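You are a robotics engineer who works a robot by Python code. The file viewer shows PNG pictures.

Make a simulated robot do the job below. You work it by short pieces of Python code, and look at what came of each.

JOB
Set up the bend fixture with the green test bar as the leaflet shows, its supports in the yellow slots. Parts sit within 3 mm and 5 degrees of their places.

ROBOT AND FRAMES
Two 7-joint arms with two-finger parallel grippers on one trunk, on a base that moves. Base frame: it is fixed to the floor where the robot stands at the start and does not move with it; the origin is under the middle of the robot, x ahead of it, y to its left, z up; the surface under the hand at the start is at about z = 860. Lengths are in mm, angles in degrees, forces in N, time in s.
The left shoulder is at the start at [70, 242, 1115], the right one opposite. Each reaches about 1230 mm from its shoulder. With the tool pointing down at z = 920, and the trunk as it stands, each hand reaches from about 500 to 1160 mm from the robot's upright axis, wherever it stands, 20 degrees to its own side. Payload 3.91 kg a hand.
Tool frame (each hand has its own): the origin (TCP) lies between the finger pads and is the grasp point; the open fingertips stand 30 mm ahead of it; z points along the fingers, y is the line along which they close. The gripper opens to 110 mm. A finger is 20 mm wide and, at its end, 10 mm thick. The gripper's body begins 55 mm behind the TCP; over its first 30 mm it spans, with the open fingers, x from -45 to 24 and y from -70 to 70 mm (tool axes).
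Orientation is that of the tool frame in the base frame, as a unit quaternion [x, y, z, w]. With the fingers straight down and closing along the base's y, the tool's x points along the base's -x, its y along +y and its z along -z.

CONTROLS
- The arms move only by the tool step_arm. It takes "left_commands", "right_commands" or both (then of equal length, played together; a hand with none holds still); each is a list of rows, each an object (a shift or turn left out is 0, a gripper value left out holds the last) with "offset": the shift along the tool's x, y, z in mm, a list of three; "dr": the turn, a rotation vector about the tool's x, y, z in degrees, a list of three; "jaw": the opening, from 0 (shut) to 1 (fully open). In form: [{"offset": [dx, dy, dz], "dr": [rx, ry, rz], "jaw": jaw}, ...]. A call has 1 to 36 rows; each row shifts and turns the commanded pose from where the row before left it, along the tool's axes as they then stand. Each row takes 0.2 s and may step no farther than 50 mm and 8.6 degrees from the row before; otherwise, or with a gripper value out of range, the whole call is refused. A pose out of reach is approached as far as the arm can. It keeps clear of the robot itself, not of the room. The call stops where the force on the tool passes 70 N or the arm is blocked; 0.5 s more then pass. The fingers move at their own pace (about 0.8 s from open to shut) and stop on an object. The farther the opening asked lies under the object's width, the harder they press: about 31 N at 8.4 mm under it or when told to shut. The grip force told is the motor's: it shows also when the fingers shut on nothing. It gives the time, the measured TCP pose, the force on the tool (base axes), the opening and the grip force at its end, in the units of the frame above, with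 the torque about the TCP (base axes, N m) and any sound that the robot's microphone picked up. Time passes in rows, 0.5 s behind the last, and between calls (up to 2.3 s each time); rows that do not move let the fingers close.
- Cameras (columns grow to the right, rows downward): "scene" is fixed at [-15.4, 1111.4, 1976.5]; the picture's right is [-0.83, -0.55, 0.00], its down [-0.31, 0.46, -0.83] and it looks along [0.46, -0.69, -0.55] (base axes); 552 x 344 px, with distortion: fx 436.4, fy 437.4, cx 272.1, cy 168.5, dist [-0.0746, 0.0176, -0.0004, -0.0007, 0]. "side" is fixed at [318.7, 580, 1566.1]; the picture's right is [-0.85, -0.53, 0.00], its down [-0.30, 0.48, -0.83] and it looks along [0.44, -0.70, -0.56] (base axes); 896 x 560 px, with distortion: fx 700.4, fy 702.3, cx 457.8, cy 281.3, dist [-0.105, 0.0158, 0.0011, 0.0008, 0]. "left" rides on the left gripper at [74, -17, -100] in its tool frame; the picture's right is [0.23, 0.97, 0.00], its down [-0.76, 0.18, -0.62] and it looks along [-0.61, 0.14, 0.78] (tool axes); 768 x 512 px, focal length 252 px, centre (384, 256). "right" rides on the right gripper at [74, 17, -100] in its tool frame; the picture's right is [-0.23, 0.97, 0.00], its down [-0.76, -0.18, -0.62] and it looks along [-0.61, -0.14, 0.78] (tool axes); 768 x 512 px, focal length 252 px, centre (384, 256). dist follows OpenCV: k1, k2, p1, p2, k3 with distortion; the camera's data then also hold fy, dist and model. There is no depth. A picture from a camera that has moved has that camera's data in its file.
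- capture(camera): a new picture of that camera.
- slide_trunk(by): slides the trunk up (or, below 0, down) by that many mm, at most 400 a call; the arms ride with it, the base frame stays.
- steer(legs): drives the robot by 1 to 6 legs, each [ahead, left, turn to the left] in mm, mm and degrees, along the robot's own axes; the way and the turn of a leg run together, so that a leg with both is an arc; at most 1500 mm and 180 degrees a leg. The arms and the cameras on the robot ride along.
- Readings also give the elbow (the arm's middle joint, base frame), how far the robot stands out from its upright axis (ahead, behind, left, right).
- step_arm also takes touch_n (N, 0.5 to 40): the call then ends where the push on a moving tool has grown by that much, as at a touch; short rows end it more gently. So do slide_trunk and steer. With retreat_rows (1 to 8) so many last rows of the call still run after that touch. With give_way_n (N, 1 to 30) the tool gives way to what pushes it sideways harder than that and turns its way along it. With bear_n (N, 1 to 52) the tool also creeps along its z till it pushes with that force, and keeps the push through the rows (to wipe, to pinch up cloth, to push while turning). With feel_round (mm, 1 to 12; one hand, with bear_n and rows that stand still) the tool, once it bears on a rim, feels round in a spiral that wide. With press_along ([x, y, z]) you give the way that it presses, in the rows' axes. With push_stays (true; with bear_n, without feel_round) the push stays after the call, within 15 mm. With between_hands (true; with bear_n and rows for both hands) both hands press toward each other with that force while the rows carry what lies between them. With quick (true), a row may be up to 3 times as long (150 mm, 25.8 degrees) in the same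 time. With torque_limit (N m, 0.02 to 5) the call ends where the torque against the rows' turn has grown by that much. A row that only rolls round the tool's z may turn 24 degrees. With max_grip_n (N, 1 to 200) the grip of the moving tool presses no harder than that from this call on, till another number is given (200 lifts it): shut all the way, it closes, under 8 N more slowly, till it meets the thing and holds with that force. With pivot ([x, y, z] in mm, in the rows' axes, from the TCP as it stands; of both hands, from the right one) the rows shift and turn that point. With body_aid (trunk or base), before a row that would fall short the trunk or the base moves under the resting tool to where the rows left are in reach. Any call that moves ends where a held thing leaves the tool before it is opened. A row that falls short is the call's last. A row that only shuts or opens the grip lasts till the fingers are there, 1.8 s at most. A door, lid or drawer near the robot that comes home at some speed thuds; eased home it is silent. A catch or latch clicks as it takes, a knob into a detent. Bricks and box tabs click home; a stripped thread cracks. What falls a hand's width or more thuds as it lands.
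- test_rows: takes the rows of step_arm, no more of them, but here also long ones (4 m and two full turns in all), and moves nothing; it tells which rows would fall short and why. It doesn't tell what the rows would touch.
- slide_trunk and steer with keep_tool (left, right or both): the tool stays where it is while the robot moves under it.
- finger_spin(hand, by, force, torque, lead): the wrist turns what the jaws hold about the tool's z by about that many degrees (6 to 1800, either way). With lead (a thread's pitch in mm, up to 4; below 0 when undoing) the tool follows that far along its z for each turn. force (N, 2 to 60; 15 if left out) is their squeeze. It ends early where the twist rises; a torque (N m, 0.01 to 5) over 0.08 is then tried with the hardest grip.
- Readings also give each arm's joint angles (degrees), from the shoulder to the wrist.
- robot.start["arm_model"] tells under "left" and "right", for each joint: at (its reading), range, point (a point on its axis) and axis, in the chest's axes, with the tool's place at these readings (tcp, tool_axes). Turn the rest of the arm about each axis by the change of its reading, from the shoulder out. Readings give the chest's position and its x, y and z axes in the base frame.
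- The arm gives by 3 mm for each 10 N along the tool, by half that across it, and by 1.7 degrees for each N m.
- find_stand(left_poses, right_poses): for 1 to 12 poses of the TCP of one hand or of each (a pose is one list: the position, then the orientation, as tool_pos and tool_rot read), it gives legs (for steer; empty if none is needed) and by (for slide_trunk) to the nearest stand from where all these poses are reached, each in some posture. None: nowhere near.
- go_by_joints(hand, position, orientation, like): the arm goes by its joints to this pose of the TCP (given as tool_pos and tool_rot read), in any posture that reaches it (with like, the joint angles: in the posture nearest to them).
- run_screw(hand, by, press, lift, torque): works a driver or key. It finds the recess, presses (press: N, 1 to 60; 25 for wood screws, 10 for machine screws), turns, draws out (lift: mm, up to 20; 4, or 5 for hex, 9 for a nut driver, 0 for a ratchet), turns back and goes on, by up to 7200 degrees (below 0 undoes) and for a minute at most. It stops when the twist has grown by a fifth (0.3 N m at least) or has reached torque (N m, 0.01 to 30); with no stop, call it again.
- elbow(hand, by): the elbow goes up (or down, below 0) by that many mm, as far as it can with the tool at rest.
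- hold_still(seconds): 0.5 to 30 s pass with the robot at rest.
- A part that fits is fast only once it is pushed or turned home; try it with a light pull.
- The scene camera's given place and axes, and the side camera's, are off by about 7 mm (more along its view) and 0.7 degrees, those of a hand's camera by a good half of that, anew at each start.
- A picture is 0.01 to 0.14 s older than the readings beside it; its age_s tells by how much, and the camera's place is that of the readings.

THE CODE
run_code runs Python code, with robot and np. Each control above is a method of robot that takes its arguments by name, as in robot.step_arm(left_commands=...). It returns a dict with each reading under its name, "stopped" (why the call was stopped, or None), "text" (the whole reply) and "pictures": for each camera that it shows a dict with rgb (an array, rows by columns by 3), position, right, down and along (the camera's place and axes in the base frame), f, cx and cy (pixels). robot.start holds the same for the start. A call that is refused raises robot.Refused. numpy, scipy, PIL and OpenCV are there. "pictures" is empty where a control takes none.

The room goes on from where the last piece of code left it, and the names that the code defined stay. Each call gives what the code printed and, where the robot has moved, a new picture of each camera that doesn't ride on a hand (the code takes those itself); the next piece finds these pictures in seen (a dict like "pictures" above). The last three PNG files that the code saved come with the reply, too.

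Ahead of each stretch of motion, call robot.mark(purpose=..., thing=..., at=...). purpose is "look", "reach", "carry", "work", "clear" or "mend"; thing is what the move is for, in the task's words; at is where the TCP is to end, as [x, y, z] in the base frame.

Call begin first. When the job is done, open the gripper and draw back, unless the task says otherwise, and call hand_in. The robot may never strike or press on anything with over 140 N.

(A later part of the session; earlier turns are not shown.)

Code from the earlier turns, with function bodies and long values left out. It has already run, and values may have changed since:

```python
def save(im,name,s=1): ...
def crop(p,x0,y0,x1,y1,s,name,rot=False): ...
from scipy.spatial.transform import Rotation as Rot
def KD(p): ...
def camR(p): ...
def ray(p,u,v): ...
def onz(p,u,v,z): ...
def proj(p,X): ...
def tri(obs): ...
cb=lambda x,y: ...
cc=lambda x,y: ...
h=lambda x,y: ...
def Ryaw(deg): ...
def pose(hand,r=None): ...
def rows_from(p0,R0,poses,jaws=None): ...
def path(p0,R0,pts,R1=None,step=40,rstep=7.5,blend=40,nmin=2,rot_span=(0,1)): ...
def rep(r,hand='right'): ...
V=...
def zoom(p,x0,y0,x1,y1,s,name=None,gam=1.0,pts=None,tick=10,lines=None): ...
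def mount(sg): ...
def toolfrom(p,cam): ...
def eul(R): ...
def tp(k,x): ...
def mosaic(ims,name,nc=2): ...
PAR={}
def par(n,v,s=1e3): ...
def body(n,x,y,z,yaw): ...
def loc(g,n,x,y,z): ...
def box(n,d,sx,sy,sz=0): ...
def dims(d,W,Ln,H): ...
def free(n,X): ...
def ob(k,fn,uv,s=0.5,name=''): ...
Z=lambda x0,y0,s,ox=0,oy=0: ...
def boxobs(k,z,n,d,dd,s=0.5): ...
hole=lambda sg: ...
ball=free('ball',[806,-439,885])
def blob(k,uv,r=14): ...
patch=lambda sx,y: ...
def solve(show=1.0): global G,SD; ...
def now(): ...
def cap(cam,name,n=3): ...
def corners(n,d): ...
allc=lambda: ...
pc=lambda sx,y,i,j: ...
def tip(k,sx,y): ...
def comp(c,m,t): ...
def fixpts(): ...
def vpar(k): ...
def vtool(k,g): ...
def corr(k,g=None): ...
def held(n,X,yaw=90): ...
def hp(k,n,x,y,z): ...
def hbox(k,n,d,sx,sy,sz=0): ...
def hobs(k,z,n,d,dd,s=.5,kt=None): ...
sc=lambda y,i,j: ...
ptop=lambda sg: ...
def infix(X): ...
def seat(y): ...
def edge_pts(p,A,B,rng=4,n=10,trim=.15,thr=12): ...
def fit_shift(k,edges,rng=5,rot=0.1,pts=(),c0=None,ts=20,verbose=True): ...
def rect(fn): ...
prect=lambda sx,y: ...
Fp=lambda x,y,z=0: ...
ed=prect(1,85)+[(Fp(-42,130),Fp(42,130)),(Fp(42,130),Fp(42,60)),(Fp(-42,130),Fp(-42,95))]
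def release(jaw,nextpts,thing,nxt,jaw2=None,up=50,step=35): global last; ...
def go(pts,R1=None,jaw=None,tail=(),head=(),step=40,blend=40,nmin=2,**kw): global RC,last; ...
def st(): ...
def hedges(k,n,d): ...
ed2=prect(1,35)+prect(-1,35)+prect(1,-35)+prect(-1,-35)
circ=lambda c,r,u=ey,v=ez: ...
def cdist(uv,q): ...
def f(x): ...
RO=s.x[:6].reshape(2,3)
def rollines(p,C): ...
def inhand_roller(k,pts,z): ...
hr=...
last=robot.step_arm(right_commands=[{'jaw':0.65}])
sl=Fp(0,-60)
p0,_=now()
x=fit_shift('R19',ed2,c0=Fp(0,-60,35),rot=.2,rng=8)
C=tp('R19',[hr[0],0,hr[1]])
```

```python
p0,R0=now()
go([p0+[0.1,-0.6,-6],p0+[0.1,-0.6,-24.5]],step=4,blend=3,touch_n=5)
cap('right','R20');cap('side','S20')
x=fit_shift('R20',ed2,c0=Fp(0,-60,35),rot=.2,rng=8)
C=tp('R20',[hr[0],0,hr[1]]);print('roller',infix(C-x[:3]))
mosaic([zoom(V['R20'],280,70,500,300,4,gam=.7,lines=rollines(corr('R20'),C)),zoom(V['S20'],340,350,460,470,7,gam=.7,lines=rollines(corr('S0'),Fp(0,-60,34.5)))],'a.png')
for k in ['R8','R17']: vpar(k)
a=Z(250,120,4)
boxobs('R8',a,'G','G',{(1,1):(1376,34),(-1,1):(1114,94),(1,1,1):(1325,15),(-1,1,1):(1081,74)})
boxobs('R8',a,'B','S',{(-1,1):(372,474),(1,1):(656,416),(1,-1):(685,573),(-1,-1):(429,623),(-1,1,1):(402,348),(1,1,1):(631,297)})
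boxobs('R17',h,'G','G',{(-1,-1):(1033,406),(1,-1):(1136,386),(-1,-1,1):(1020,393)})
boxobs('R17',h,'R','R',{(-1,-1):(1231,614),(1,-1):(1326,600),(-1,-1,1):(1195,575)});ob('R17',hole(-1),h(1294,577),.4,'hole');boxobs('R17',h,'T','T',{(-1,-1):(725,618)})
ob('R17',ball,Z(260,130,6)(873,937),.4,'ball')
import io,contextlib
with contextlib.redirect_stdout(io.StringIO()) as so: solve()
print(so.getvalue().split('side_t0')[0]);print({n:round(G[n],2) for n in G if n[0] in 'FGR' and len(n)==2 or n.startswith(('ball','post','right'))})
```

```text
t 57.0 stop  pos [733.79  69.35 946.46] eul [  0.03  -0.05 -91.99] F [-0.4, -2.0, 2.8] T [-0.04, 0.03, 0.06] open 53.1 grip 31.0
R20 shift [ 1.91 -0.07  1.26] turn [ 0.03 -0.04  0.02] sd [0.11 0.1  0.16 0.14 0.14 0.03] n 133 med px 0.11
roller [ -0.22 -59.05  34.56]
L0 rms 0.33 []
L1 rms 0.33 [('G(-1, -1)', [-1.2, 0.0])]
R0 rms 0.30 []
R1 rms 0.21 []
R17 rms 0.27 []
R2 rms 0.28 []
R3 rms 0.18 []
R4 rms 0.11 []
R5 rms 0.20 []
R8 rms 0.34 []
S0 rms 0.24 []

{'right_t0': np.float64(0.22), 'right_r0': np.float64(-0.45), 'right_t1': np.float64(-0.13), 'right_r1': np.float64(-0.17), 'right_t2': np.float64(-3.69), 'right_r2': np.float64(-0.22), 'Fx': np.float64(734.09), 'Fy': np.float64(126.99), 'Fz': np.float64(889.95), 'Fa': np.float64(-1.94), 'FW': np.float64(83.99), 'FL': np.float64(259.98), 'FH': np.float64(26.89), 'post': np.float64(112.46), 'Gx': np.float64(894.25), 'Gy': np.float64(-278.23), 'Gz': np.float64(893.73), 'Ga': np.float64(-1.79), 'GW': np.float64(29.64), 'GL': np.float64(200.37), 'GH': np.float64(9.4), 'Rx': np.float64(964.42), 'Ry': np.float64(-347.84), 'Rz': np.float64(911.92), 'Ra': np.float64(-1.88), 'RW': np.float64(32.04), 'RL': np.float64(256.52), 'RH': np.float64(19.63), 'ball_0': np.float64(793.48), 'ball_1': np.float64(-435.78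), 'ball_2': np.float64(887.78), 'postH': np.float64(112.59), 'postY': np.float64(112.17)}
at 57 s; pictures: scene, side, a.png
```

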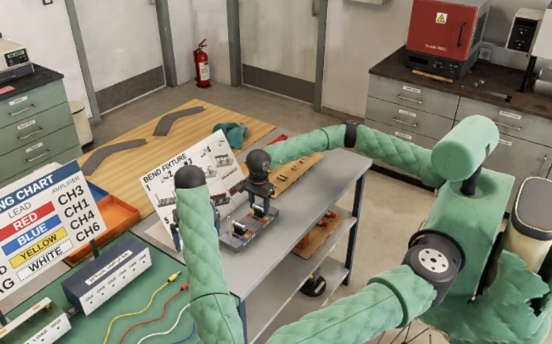

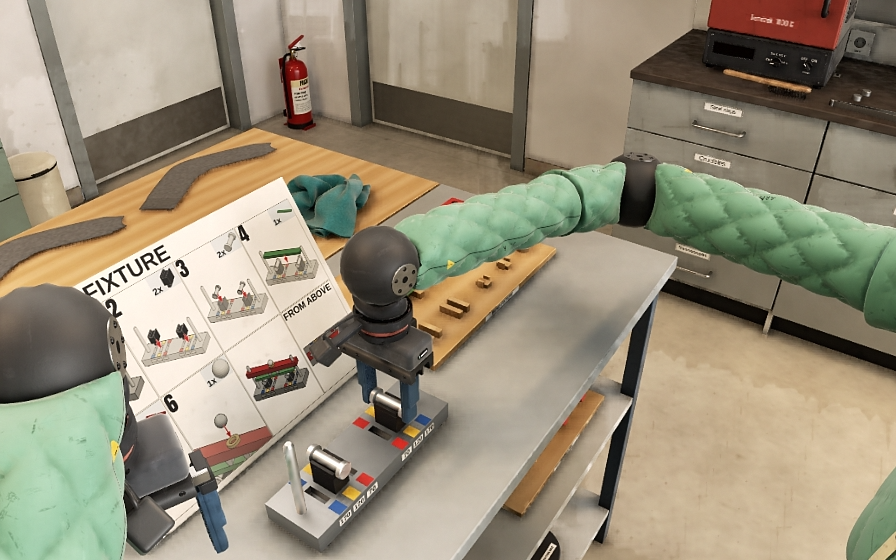

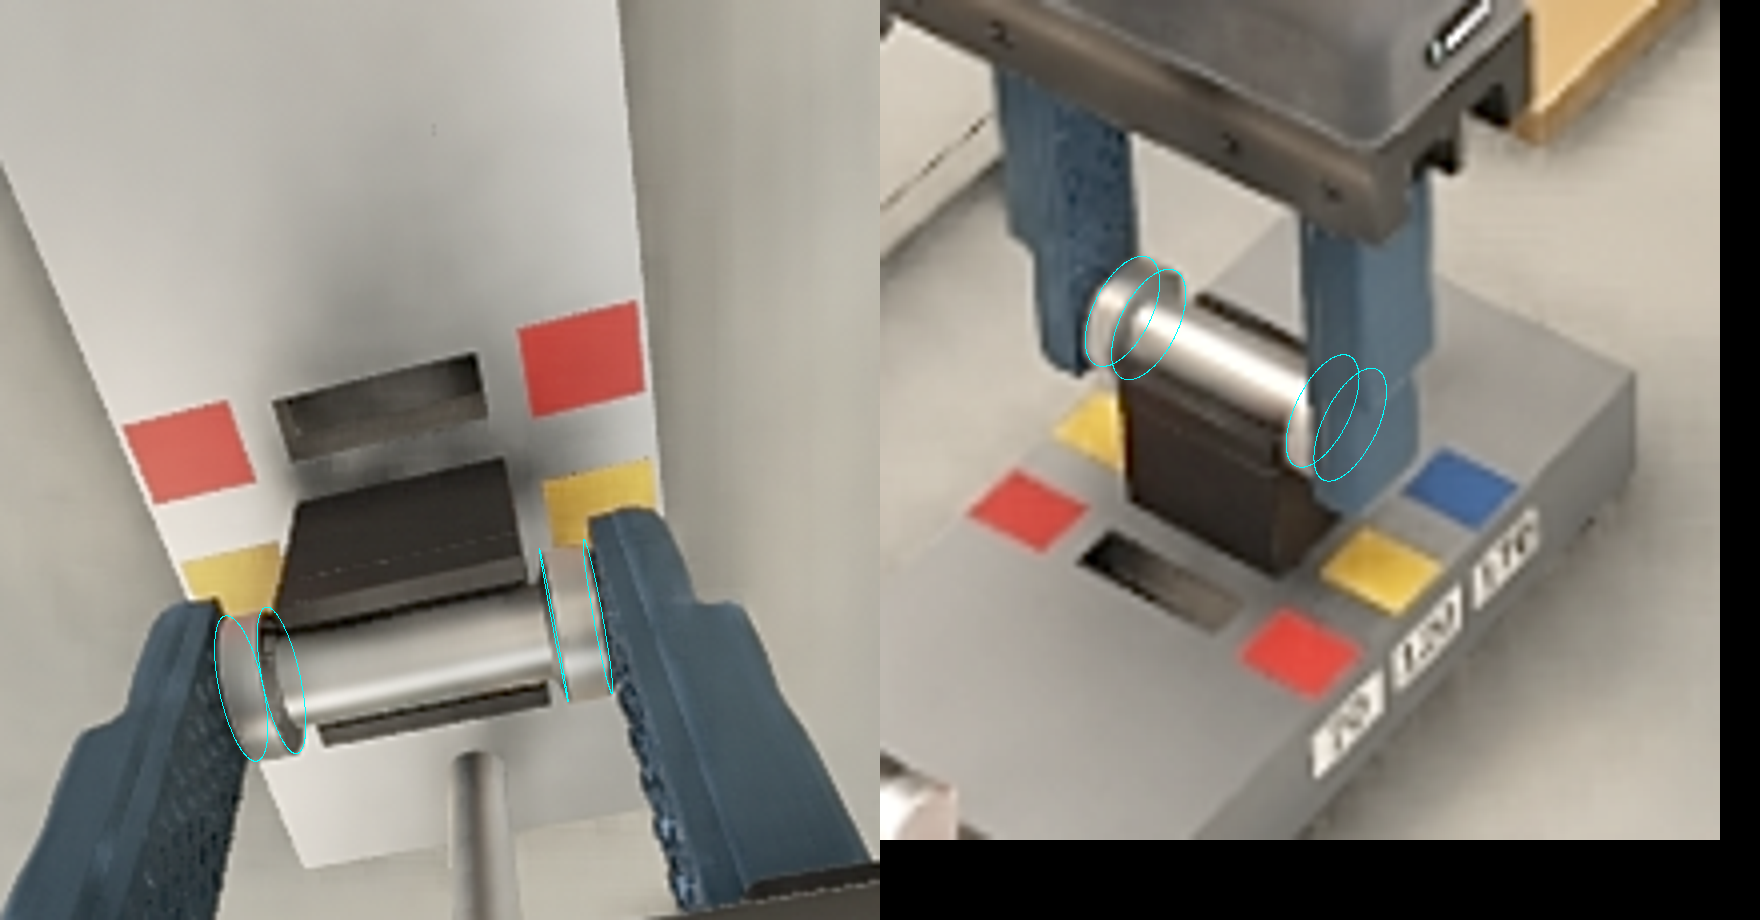

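```python
p0,R0=now()
robot.mark(purpose='clear',thing='second roller',at=[float(v) for v in p0+[0,2,48]])
last=robot.step_arm(right_commands=[{'jaw':0.63}]); st()
robot.mark(purpose='reach',thing='green test bar',at=[894.3,-278.2,910])
go([p0+[0,2,48],[818,72,997],[818,-80,997],[894.3,-278.2,978],[894.3,-278.2,938]],jaw=lambda n:[0.63]*6+[0.45]*(n-6),step=38,blend=30)
cap('right','R21');cap('side','S21')
zoom(V['R21'],200,0,680,330,3,'a.png',.9,pts=proj(corr('R21'),allc()))
zoom(V['S21'],280,360,460,520,7,'b.png',gam=.8)
```

```text
t 58.6 stop  pos [730.8   69.24 945.84] eul [  0.01  -0.11 -91.96] F [-0.5, 1.0, -1.1] T [-0.01, 0.02, 0.02] open 68.9 grip 0.1
   right_mean force [0.24, -0.15, -0.09]
t 62.0 stop  pos [ 895.93 -279.04  936.58] eul [ -0.07   0.11 -92.06] F [0.8, -0.1, 0.4] T [0.02, 0.0, 0.01] open 49.2 grip 0.0
at 62 s; pictures: scene, side, a.png, b.png
```

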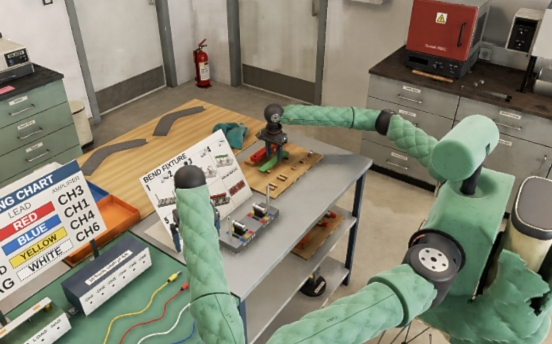

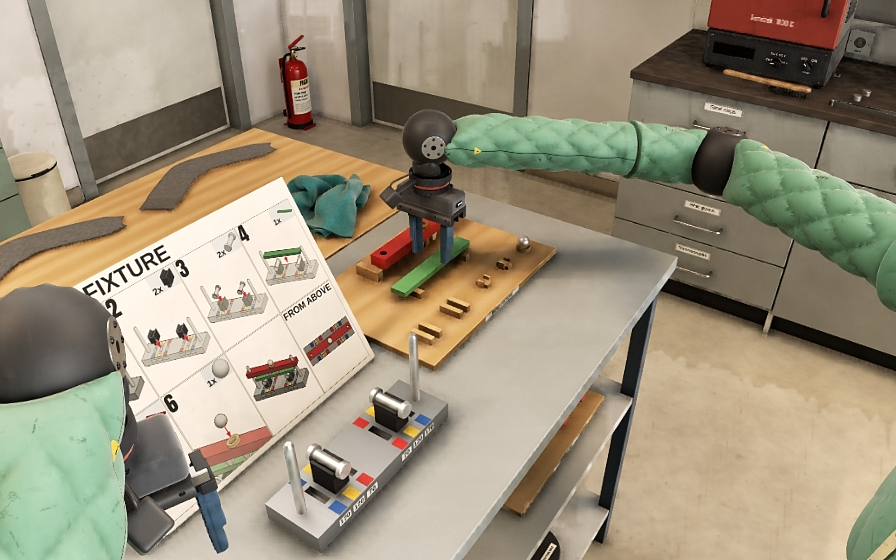

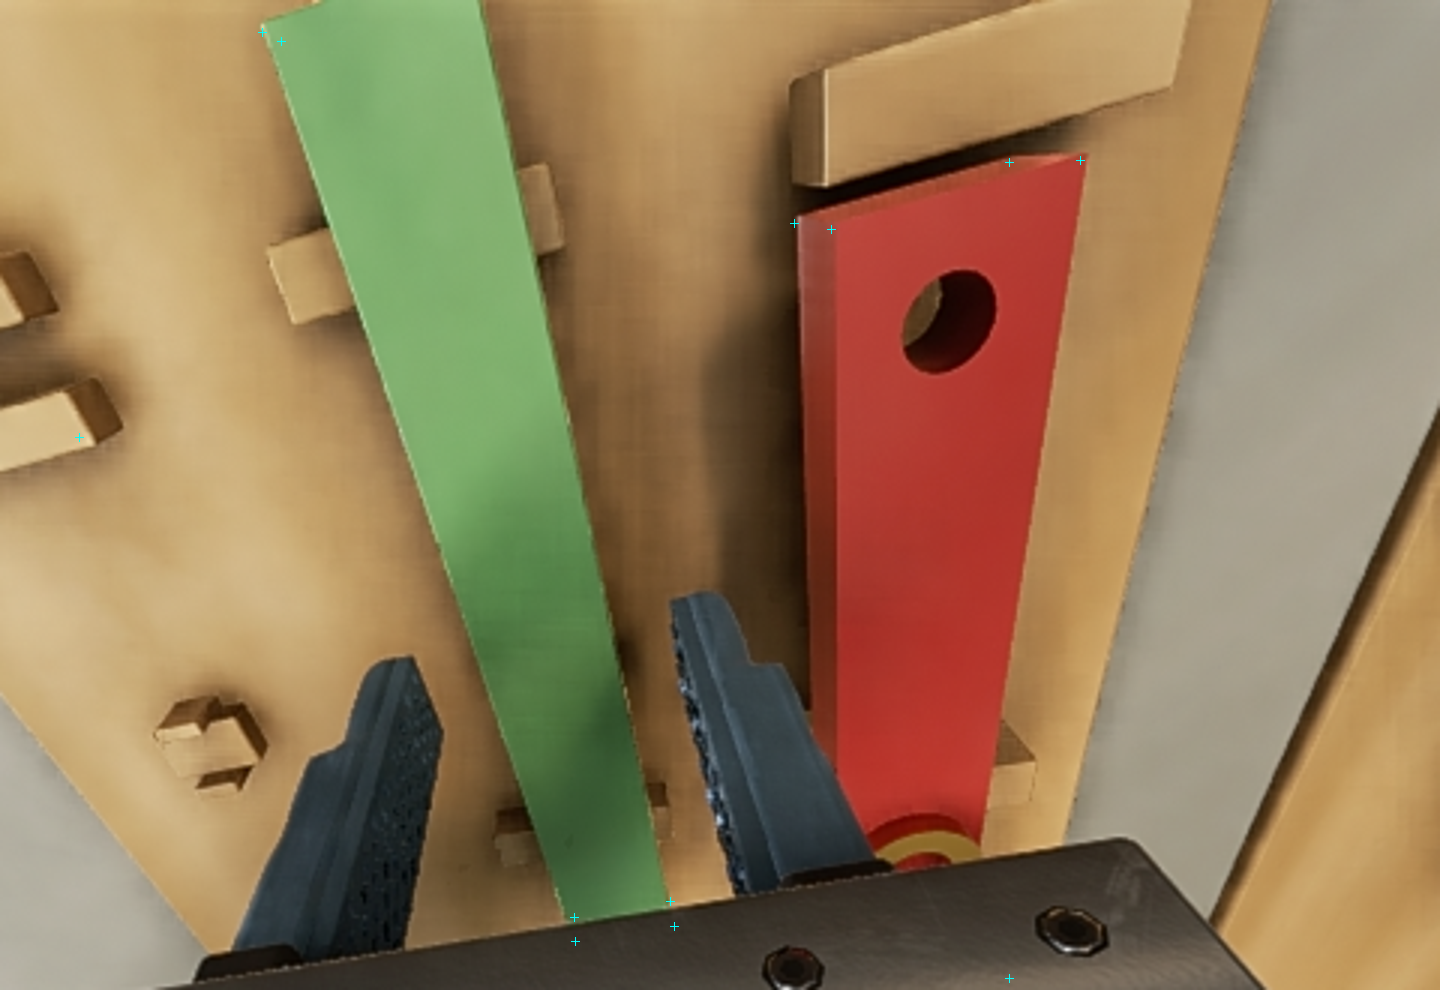

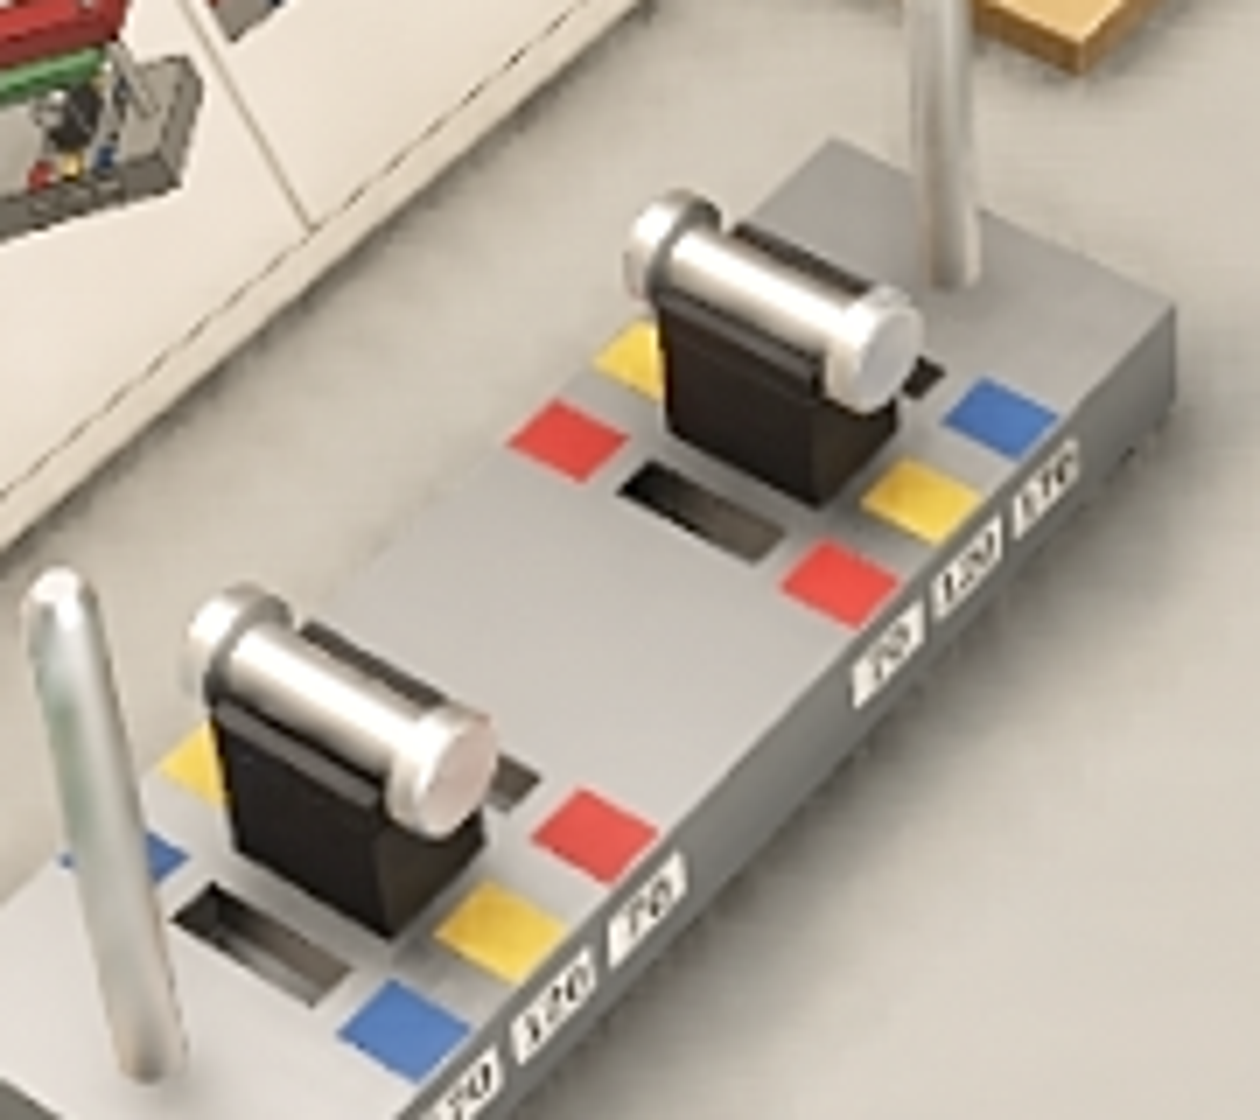

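```python
go([[894.3,-277.6,909.5]],step=15,tail=[{'jaw':0}])
cap('right','R22');cap('side','S22')
def bedges(c,R,W,Ln,H,which):
    f=lambda x,y,z:c+R.apply([x*W/2,y*Ln/2,-z*H]); return [(f(*a),f(*b)) for a,b in which]
Rz=lambda a:Rot.from_euler('z',a,degrees=True)
gw=[((-1,1,0),(1,1,0)),((-1,.95,0),(-1,.5,0)),((1,.9,0),(1,.5,0)),((-1,.5,0),(-1,.15,0)),((1,.5,0),(1,.15,0)),((-1,-.2,0),(-1,-.6,0))]
cG=loc(G,'G',0,0,0)
x=fit_shift('R22',bedges(cG,Rz(G['Ga']),30,200,9.5,gw),c0=cG,rot=.3,rng=6,ts=2)
zoom(V['R22'],200,0,680,330,3,'a.png',.9,pts=proj(corr('R22'),np.array(allc())+x[:3]))
zoom(V['S22'],380,215,490,310,10,'b.png',.9,pts=proj(corr('S0'),allc()))
```

```text
t 63.3 stop  pos [ 892.53 -277.82  908.64] eul [ -0.23   0.02 -91.93] F [0.0, 0.6, -0.7] T [-0.02, 0.01, 0.01] open 29.3 grip 31.0
R22 shift [-1.4   0.04  2.07] turn [-0.04  0.01 -0.19] sd [0.12 2.   0.35 0.27 0.3  0.09] n 44 med px 0.05
at 63 s; pictures: scene, side, a.png, b.png
```

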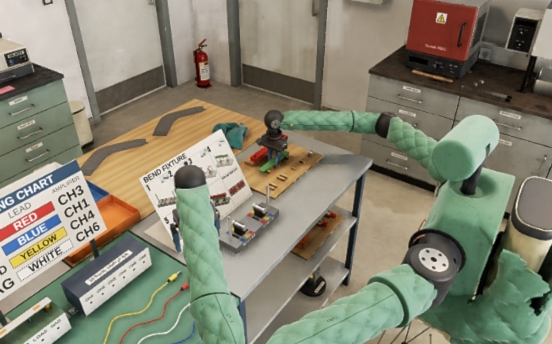

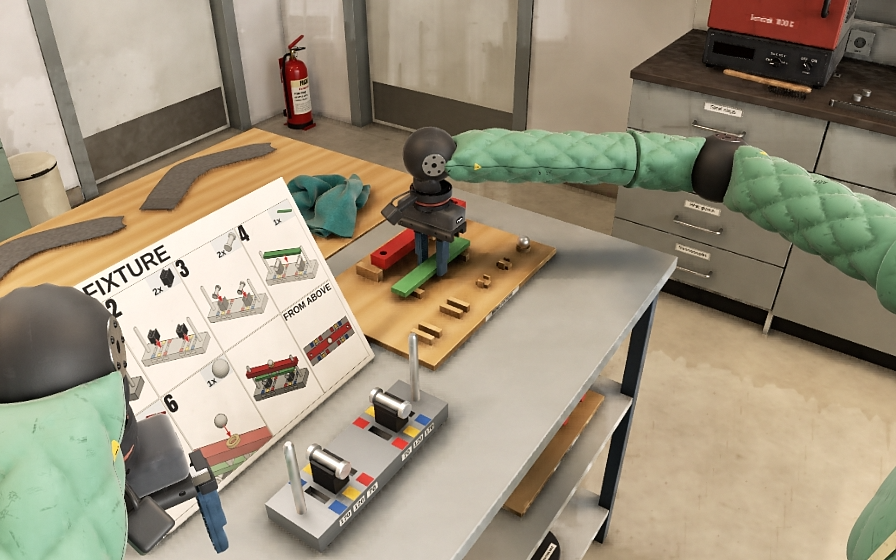

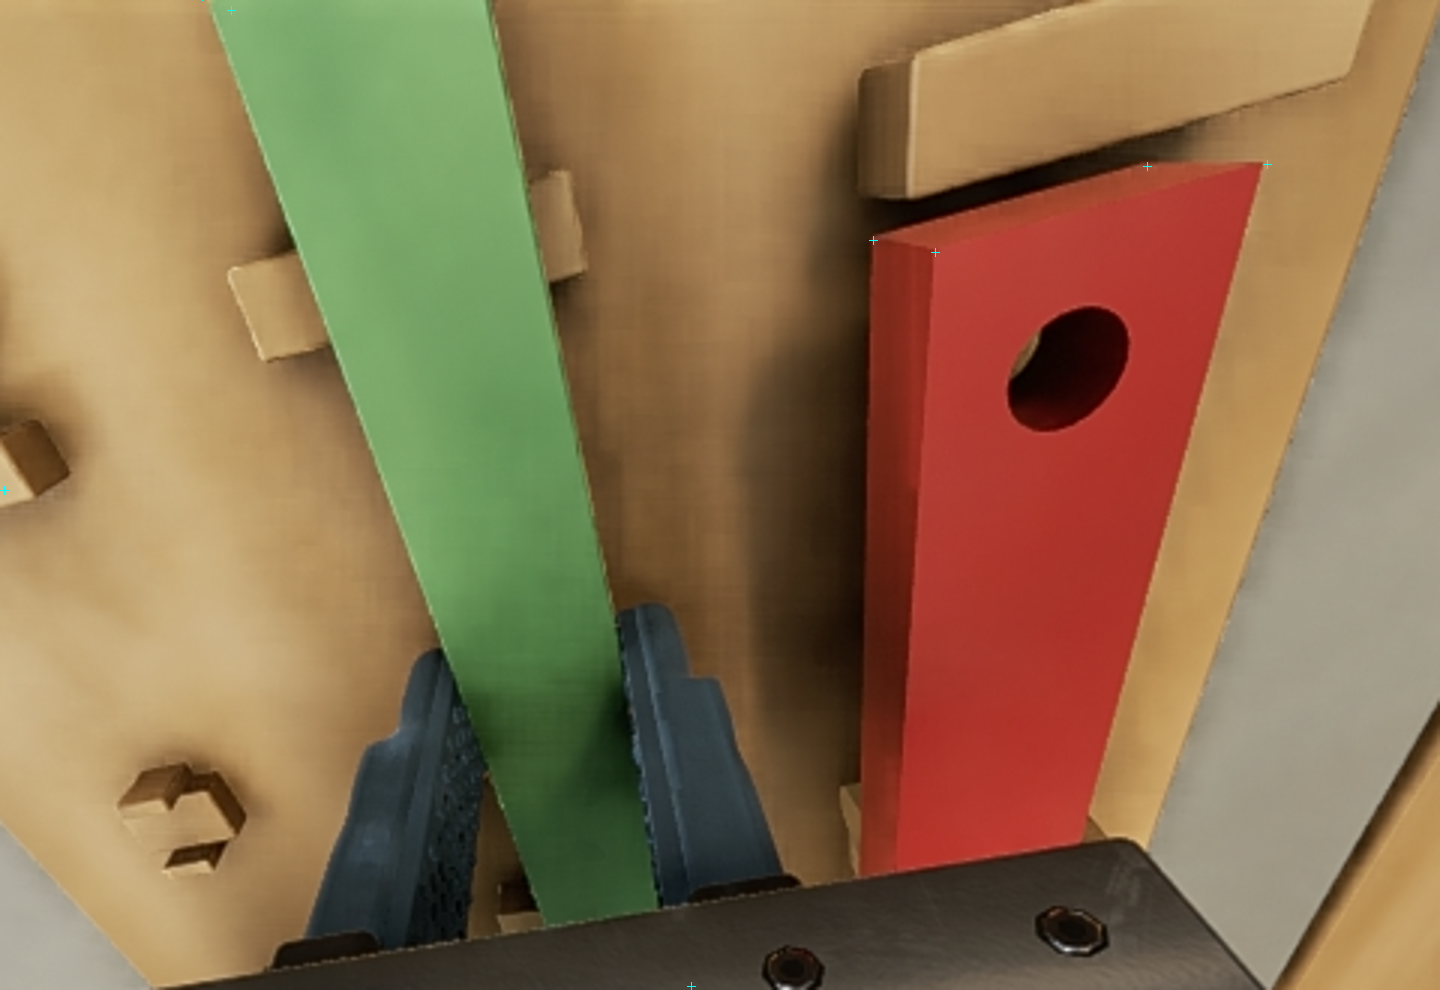

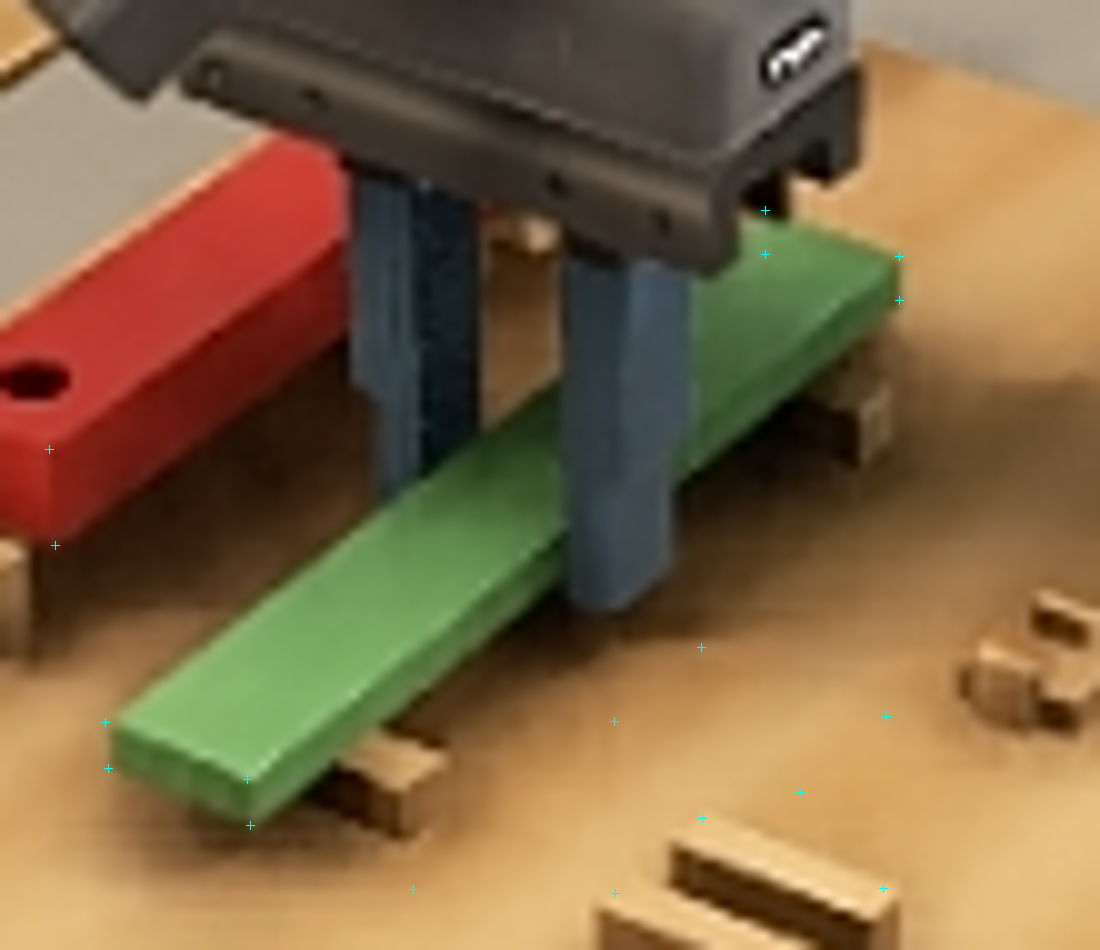

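```python
for k in ['R21','R22']: vpar(k)
for n in PAR:
    if n[0] in 'RL' and '_t' in n: PAR[n][2]=0.9
    if n[0] in 'RL' and '_r' in n: PAR[n][2]=0.08
a=Z(200,0,3)
boxobs('R21',a,'G','G',{(-1,1):(262,22)});boxobs('R21',a,'R','R',{(-1,1):(835,223),(1,1):(1087,153),(-1,1,1):(797,216)});ob('R21',hole(1),a(949.5,322),.5,'hole')
boxobs('R22',a,'R','R',{(-1,1):(934,249),(1,1):(1263,162),(-1,1,1):(872,237)});ob('R22',hole(1),a(1067,370),.6,'hole')
def qsolve():
    with contextlib.redirect_stdout(io.StringIO()) as so: solve()
    print(so.getvalue().split('side_t0')[0].replace('\n','; '));print({n:round(float(G[n]),2) for n in G if n[0] in 'FGR' and len(n)==2 or n.startswith(('ball','post','right'))})
qsolve()
t,R=vtool('R22',G);hG=R.inv().apply(loc(G,'G',0,0,0)-t);print('bar top centre in hand',hG)
c=Fp(0,0)
robot.mark(purpose='carry',thing='green test bar',at=[float(c[0]),float(c[1]),956])
p0,_=now()
go([p0+[0,0,60],[790,-150,1045],[c[0],c[1]-hG[0],1052],[c[0],c[1]-hG[0],1036]],blend=40,step=38)
cap('right','R23');cap('side','S23')
save(V['R23']['rgb'],'a.png',2)
```

```text
L0 rms 0.30 []; L1 rms 0.33 [('G(-1, -1)', [-1.3, 0.0])]; R0 rms 0.30 []; R1 rms 0.22 []; R17 rms 0.27 []; R2 rms 0.27 []; R21 rms 0.19 []; R22 rms 0.15 []; R3 rms 0.17 []; R4 rms 0.11 []; R5 rms 0.20 []; R8 rms 0.33 []; S0 rms 0.24 []; 
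{'right_t0': 0.23, 'right_r0': -0.44, 'right_t1': -0.17, 'right_r1': -0.18, 'right_t2': -3.64, 'right_r2': -0.2, 'Fx': 733.96, 'Fy': 127.06, 'Fz': 890.09, 'Fa': -1.92, 'FW': 83.98, 'FL': 259.95, 'FH': 26.88, 'post': 112.37, 'Gx': 894.19, 'Gy': -278.06, 'Gz': 893.84, 'Ga': -1.78, 'GW': 29.6, 'GL': 200.35, 'GH': 9.4, 'Rx': 964.38, 'Ry': -347.69, 'Rz': 912.01, 'Ra': -1.88, 'RW': 32.14, 'RL': 256.44, 'RH': 19.77, 'ball_0': 793.56, 'ball_1': -435.68, 'ball_2': 887.78, 'postH': 112.6, 'postY': 112.18}
bar top centre in hand [-0.18  0.9  14.5 ]
t 66.9 stop  pos [ 734.65  127.25 1037.15] eul [ -0.21  -0.07 -92.01] F [0.7, 0.0, -1.1] T [-0.02, 0.0, -0.04] open 29.3 grip 31.1
at 67 s; pictures: scene, side, a.png
```

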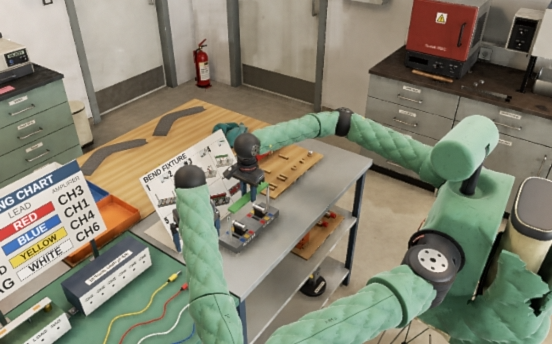

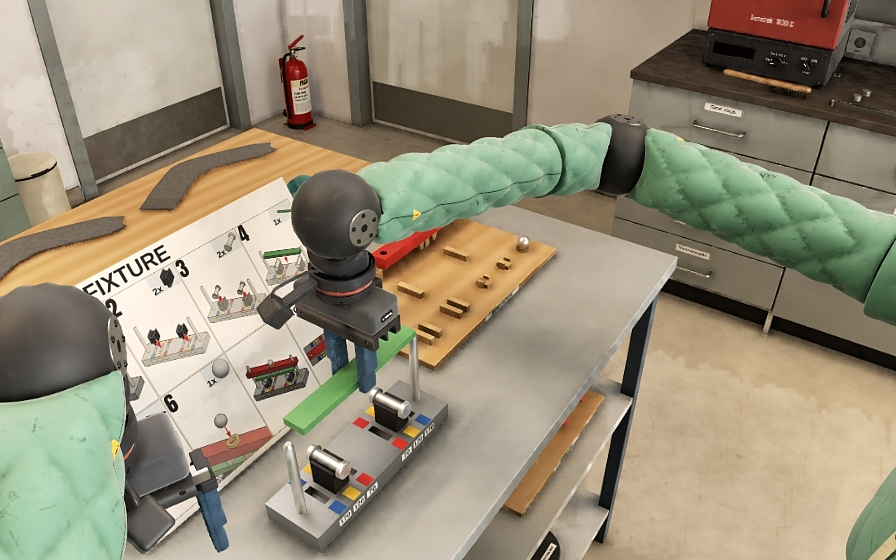

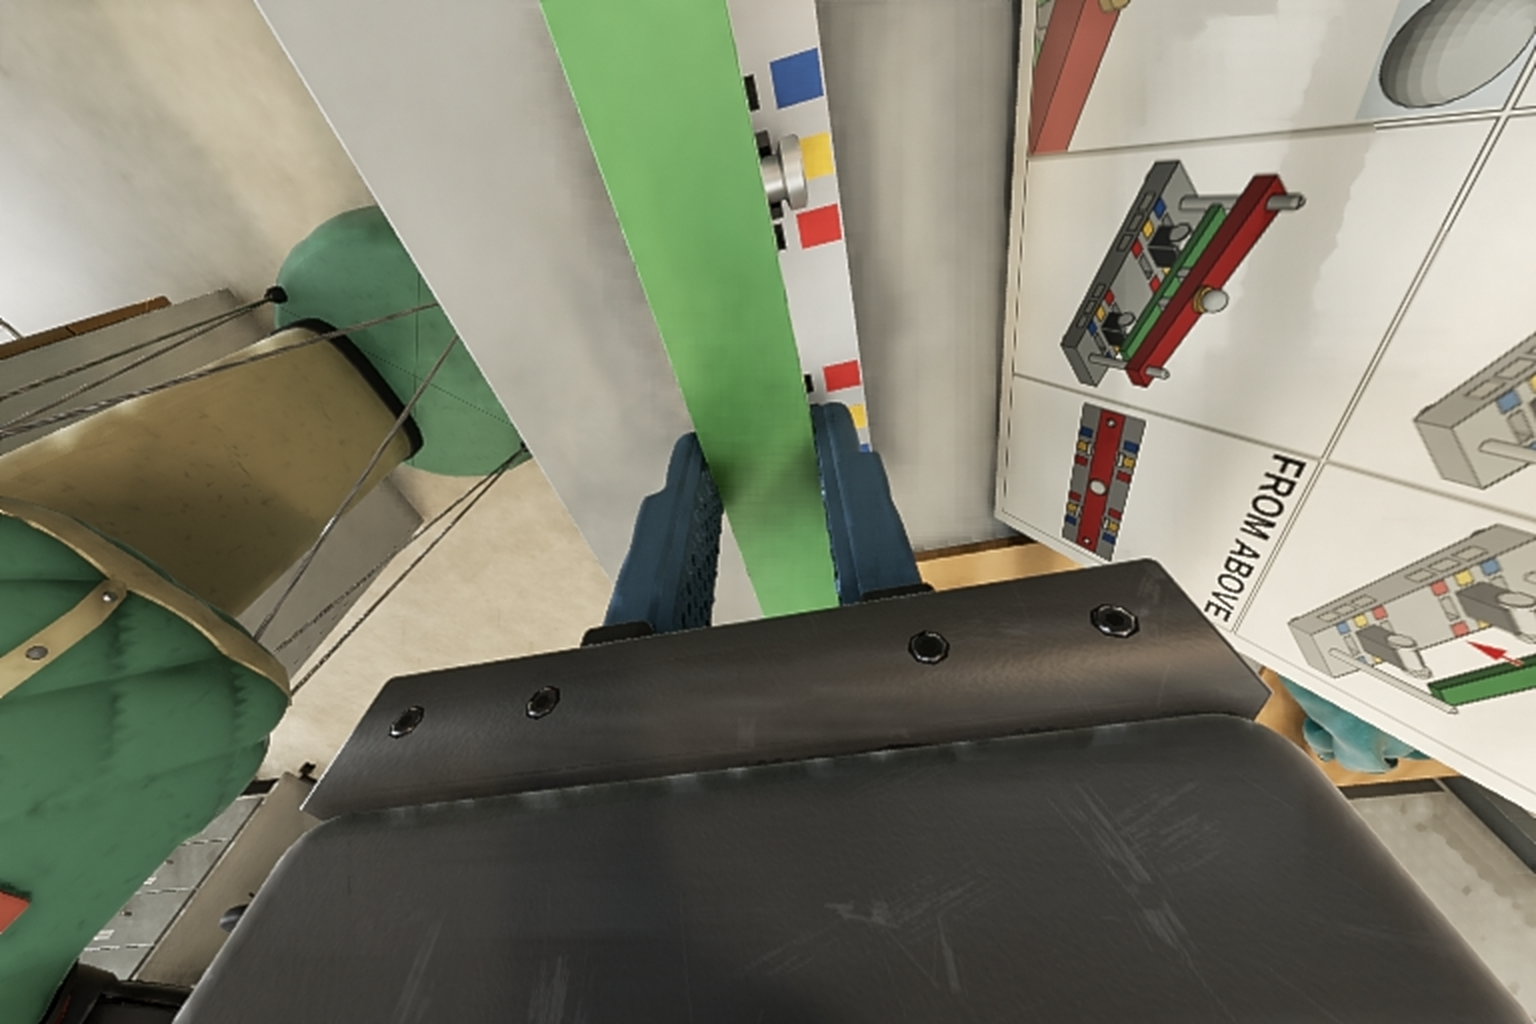

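```python
ed3=prect(1,85)+prect(1,35)+prect(1,-35)
hG=np.array([-0.2,0.2,14.2])
x=fit_shift('R23',ed3,c0=Fp(0,0,120),rot=.12,rng=6,ts=2)
C=tp('R23',hG)-x[:3];print('bar top centre',infix(C),'yaw',eul(V['R23']['tool'][1])[2]+90-x[5]-G['Fa'])
sw=[((1,1,0),(-1,1,0)),((1,1,1),(-1,1,1)),((1,1,0),(1,.3,0)),((-1,1,1),(-1,.3,1)),((-1,-.3,1),(-1,-.9,1)),((-1,-1,0),(.3,-1,0))]
xs=fit_shift('S23',bedges(C,Rz(G['Fa']),29.6,200.3,9.4,sw),c0=C,rot=.3,rng=3,ts=1.5)
barpts=lambda C:[C+Rz(G['Fa']).apply([i*14.8,j*100.15,-k*9.4]) for i in(-1,1) for j in(-1,1) for k in(0,1)]
zoom(V['S23'],270,310,440,470,8,'a.png',.9,pts=proj(corr('S0'),barpts(C)))
```

```text
R23 shift [ 0.18 -0.28  0.18] turn [-0.   -0.   -0.07] sd [0.26 0.25 0.25 0.11 0.12 0.06] n 111 med px 0.13
bar top centre [  0.65   0.26 132.68] yaw -0.014424636174316996
S23 shift [-0.3   0.21 -0.54] turn [ 0.1  -0.14  0.07] sd [0.68 0.7  0.89 0.14 0.32 0.14] n 59 med px 0.06
at 67 s; pictures: a.png
```

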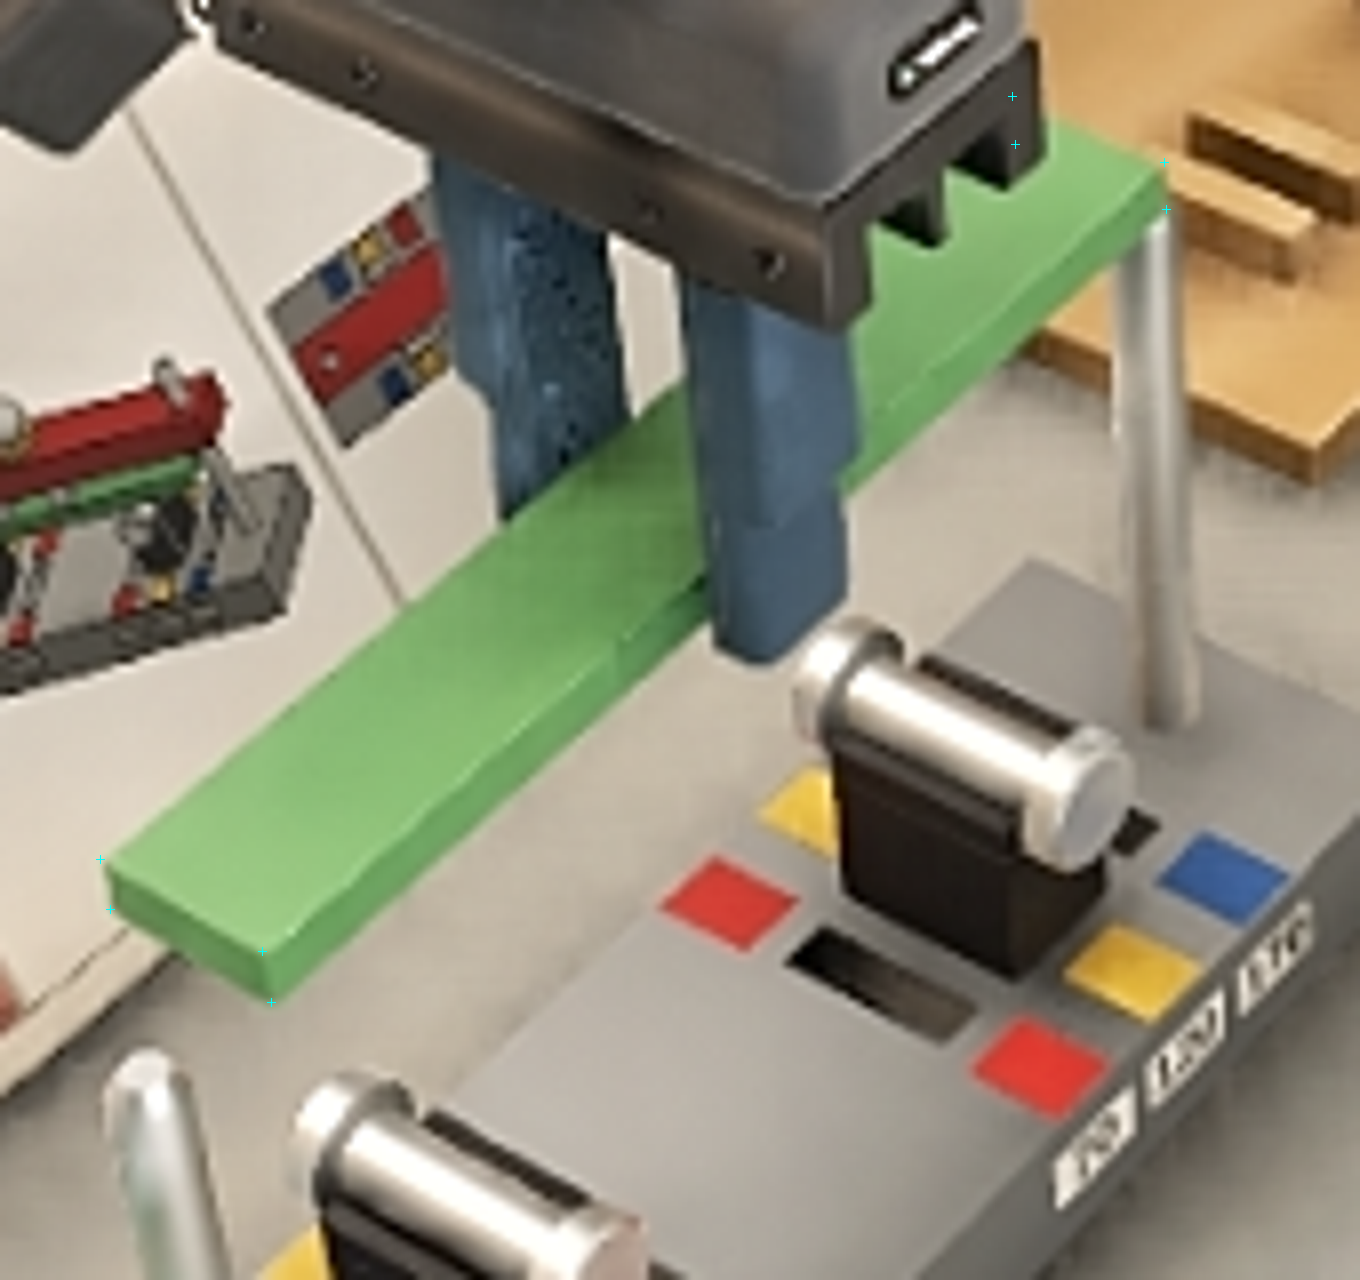

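```python
p0,_=now()
go([p0+[-0.5,-0.2,-73]],step=20)
cap('right','R24')
x=fit_shift('R24',ed3,c0=Fp(0,0,60),rot=.12,rng=7,ts=2)
d=infix(tp('R24',hG)-x[:3]);print('bar top centre',d)
assert abs(d[0])<3 and abs(d[1])<3 and 55<d[2]<64
p0,_=now()
go([p0+[-d[0],-d[1],-3],p0+[-d[0],-d[1],-(d[2]-49)]],step=3,blend=1.5,touch_n=3)
cap('right','R25');cap('side','S25')
x=fit_shift('R25',ed3,c0=Fp(0,0,51),rot=.12,rng=7,ts=2)
C=tp('R25',hG)-x[:3];print('bar top centre',infix(C),'yaw',eul(V['R25']['tool'][1])[2]+90-x[5]-G['Fa'])
zoom(V['S25'],270,350,440,510,8,'a.png',.9,pts=proj(corr('S0'),barpts(Fp(0,0,51))))
zoom(V['R25'],200,0,560,330,3,'b.png',.9,pts=proj(corr('R25'),np.array(fixpts())+x[:3]))
```

```text
t 68.6 stop  pos [734.62 127.29 964.81] eul [ -0.2   -0.03 -91.96] F [-0.1, -0.9, -0.3] T [0.0, 0.01, 0.0] open 29.3 grip 31.0
R24 shift [ 0.23 -0.66  0.69] turn [ 0.01 -0.01 -0.06] sd [0.14 0.13 0.19 0.11 0.12 0.06] n 86 med px 0.12
bar top centre [ 0.55  0.69 59.83]
t 70.3 stop stopped in row 6 (right hand): the force on the tool changed by as much as was asked; the  pos [734.27 127.27 956.08] eul [ -0.04   0.03 -91.92] F [0.2, 0.2, -0.5] T [0.01, -0.04, -0.03] open 29.3 grip 30.8
R25 shift [ 0.7  -0.26  0.22] turn [ 0.01 -0.01 -0.04] sd [0.12 0.11 0.17 0.11 0.12 0.05] n 89 med px 0.10
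bar top centre [-0.22  0.26 51.56] yaw 0.04128458629175058
at 70 s; pictures: scene, side, a.png, b.png
```

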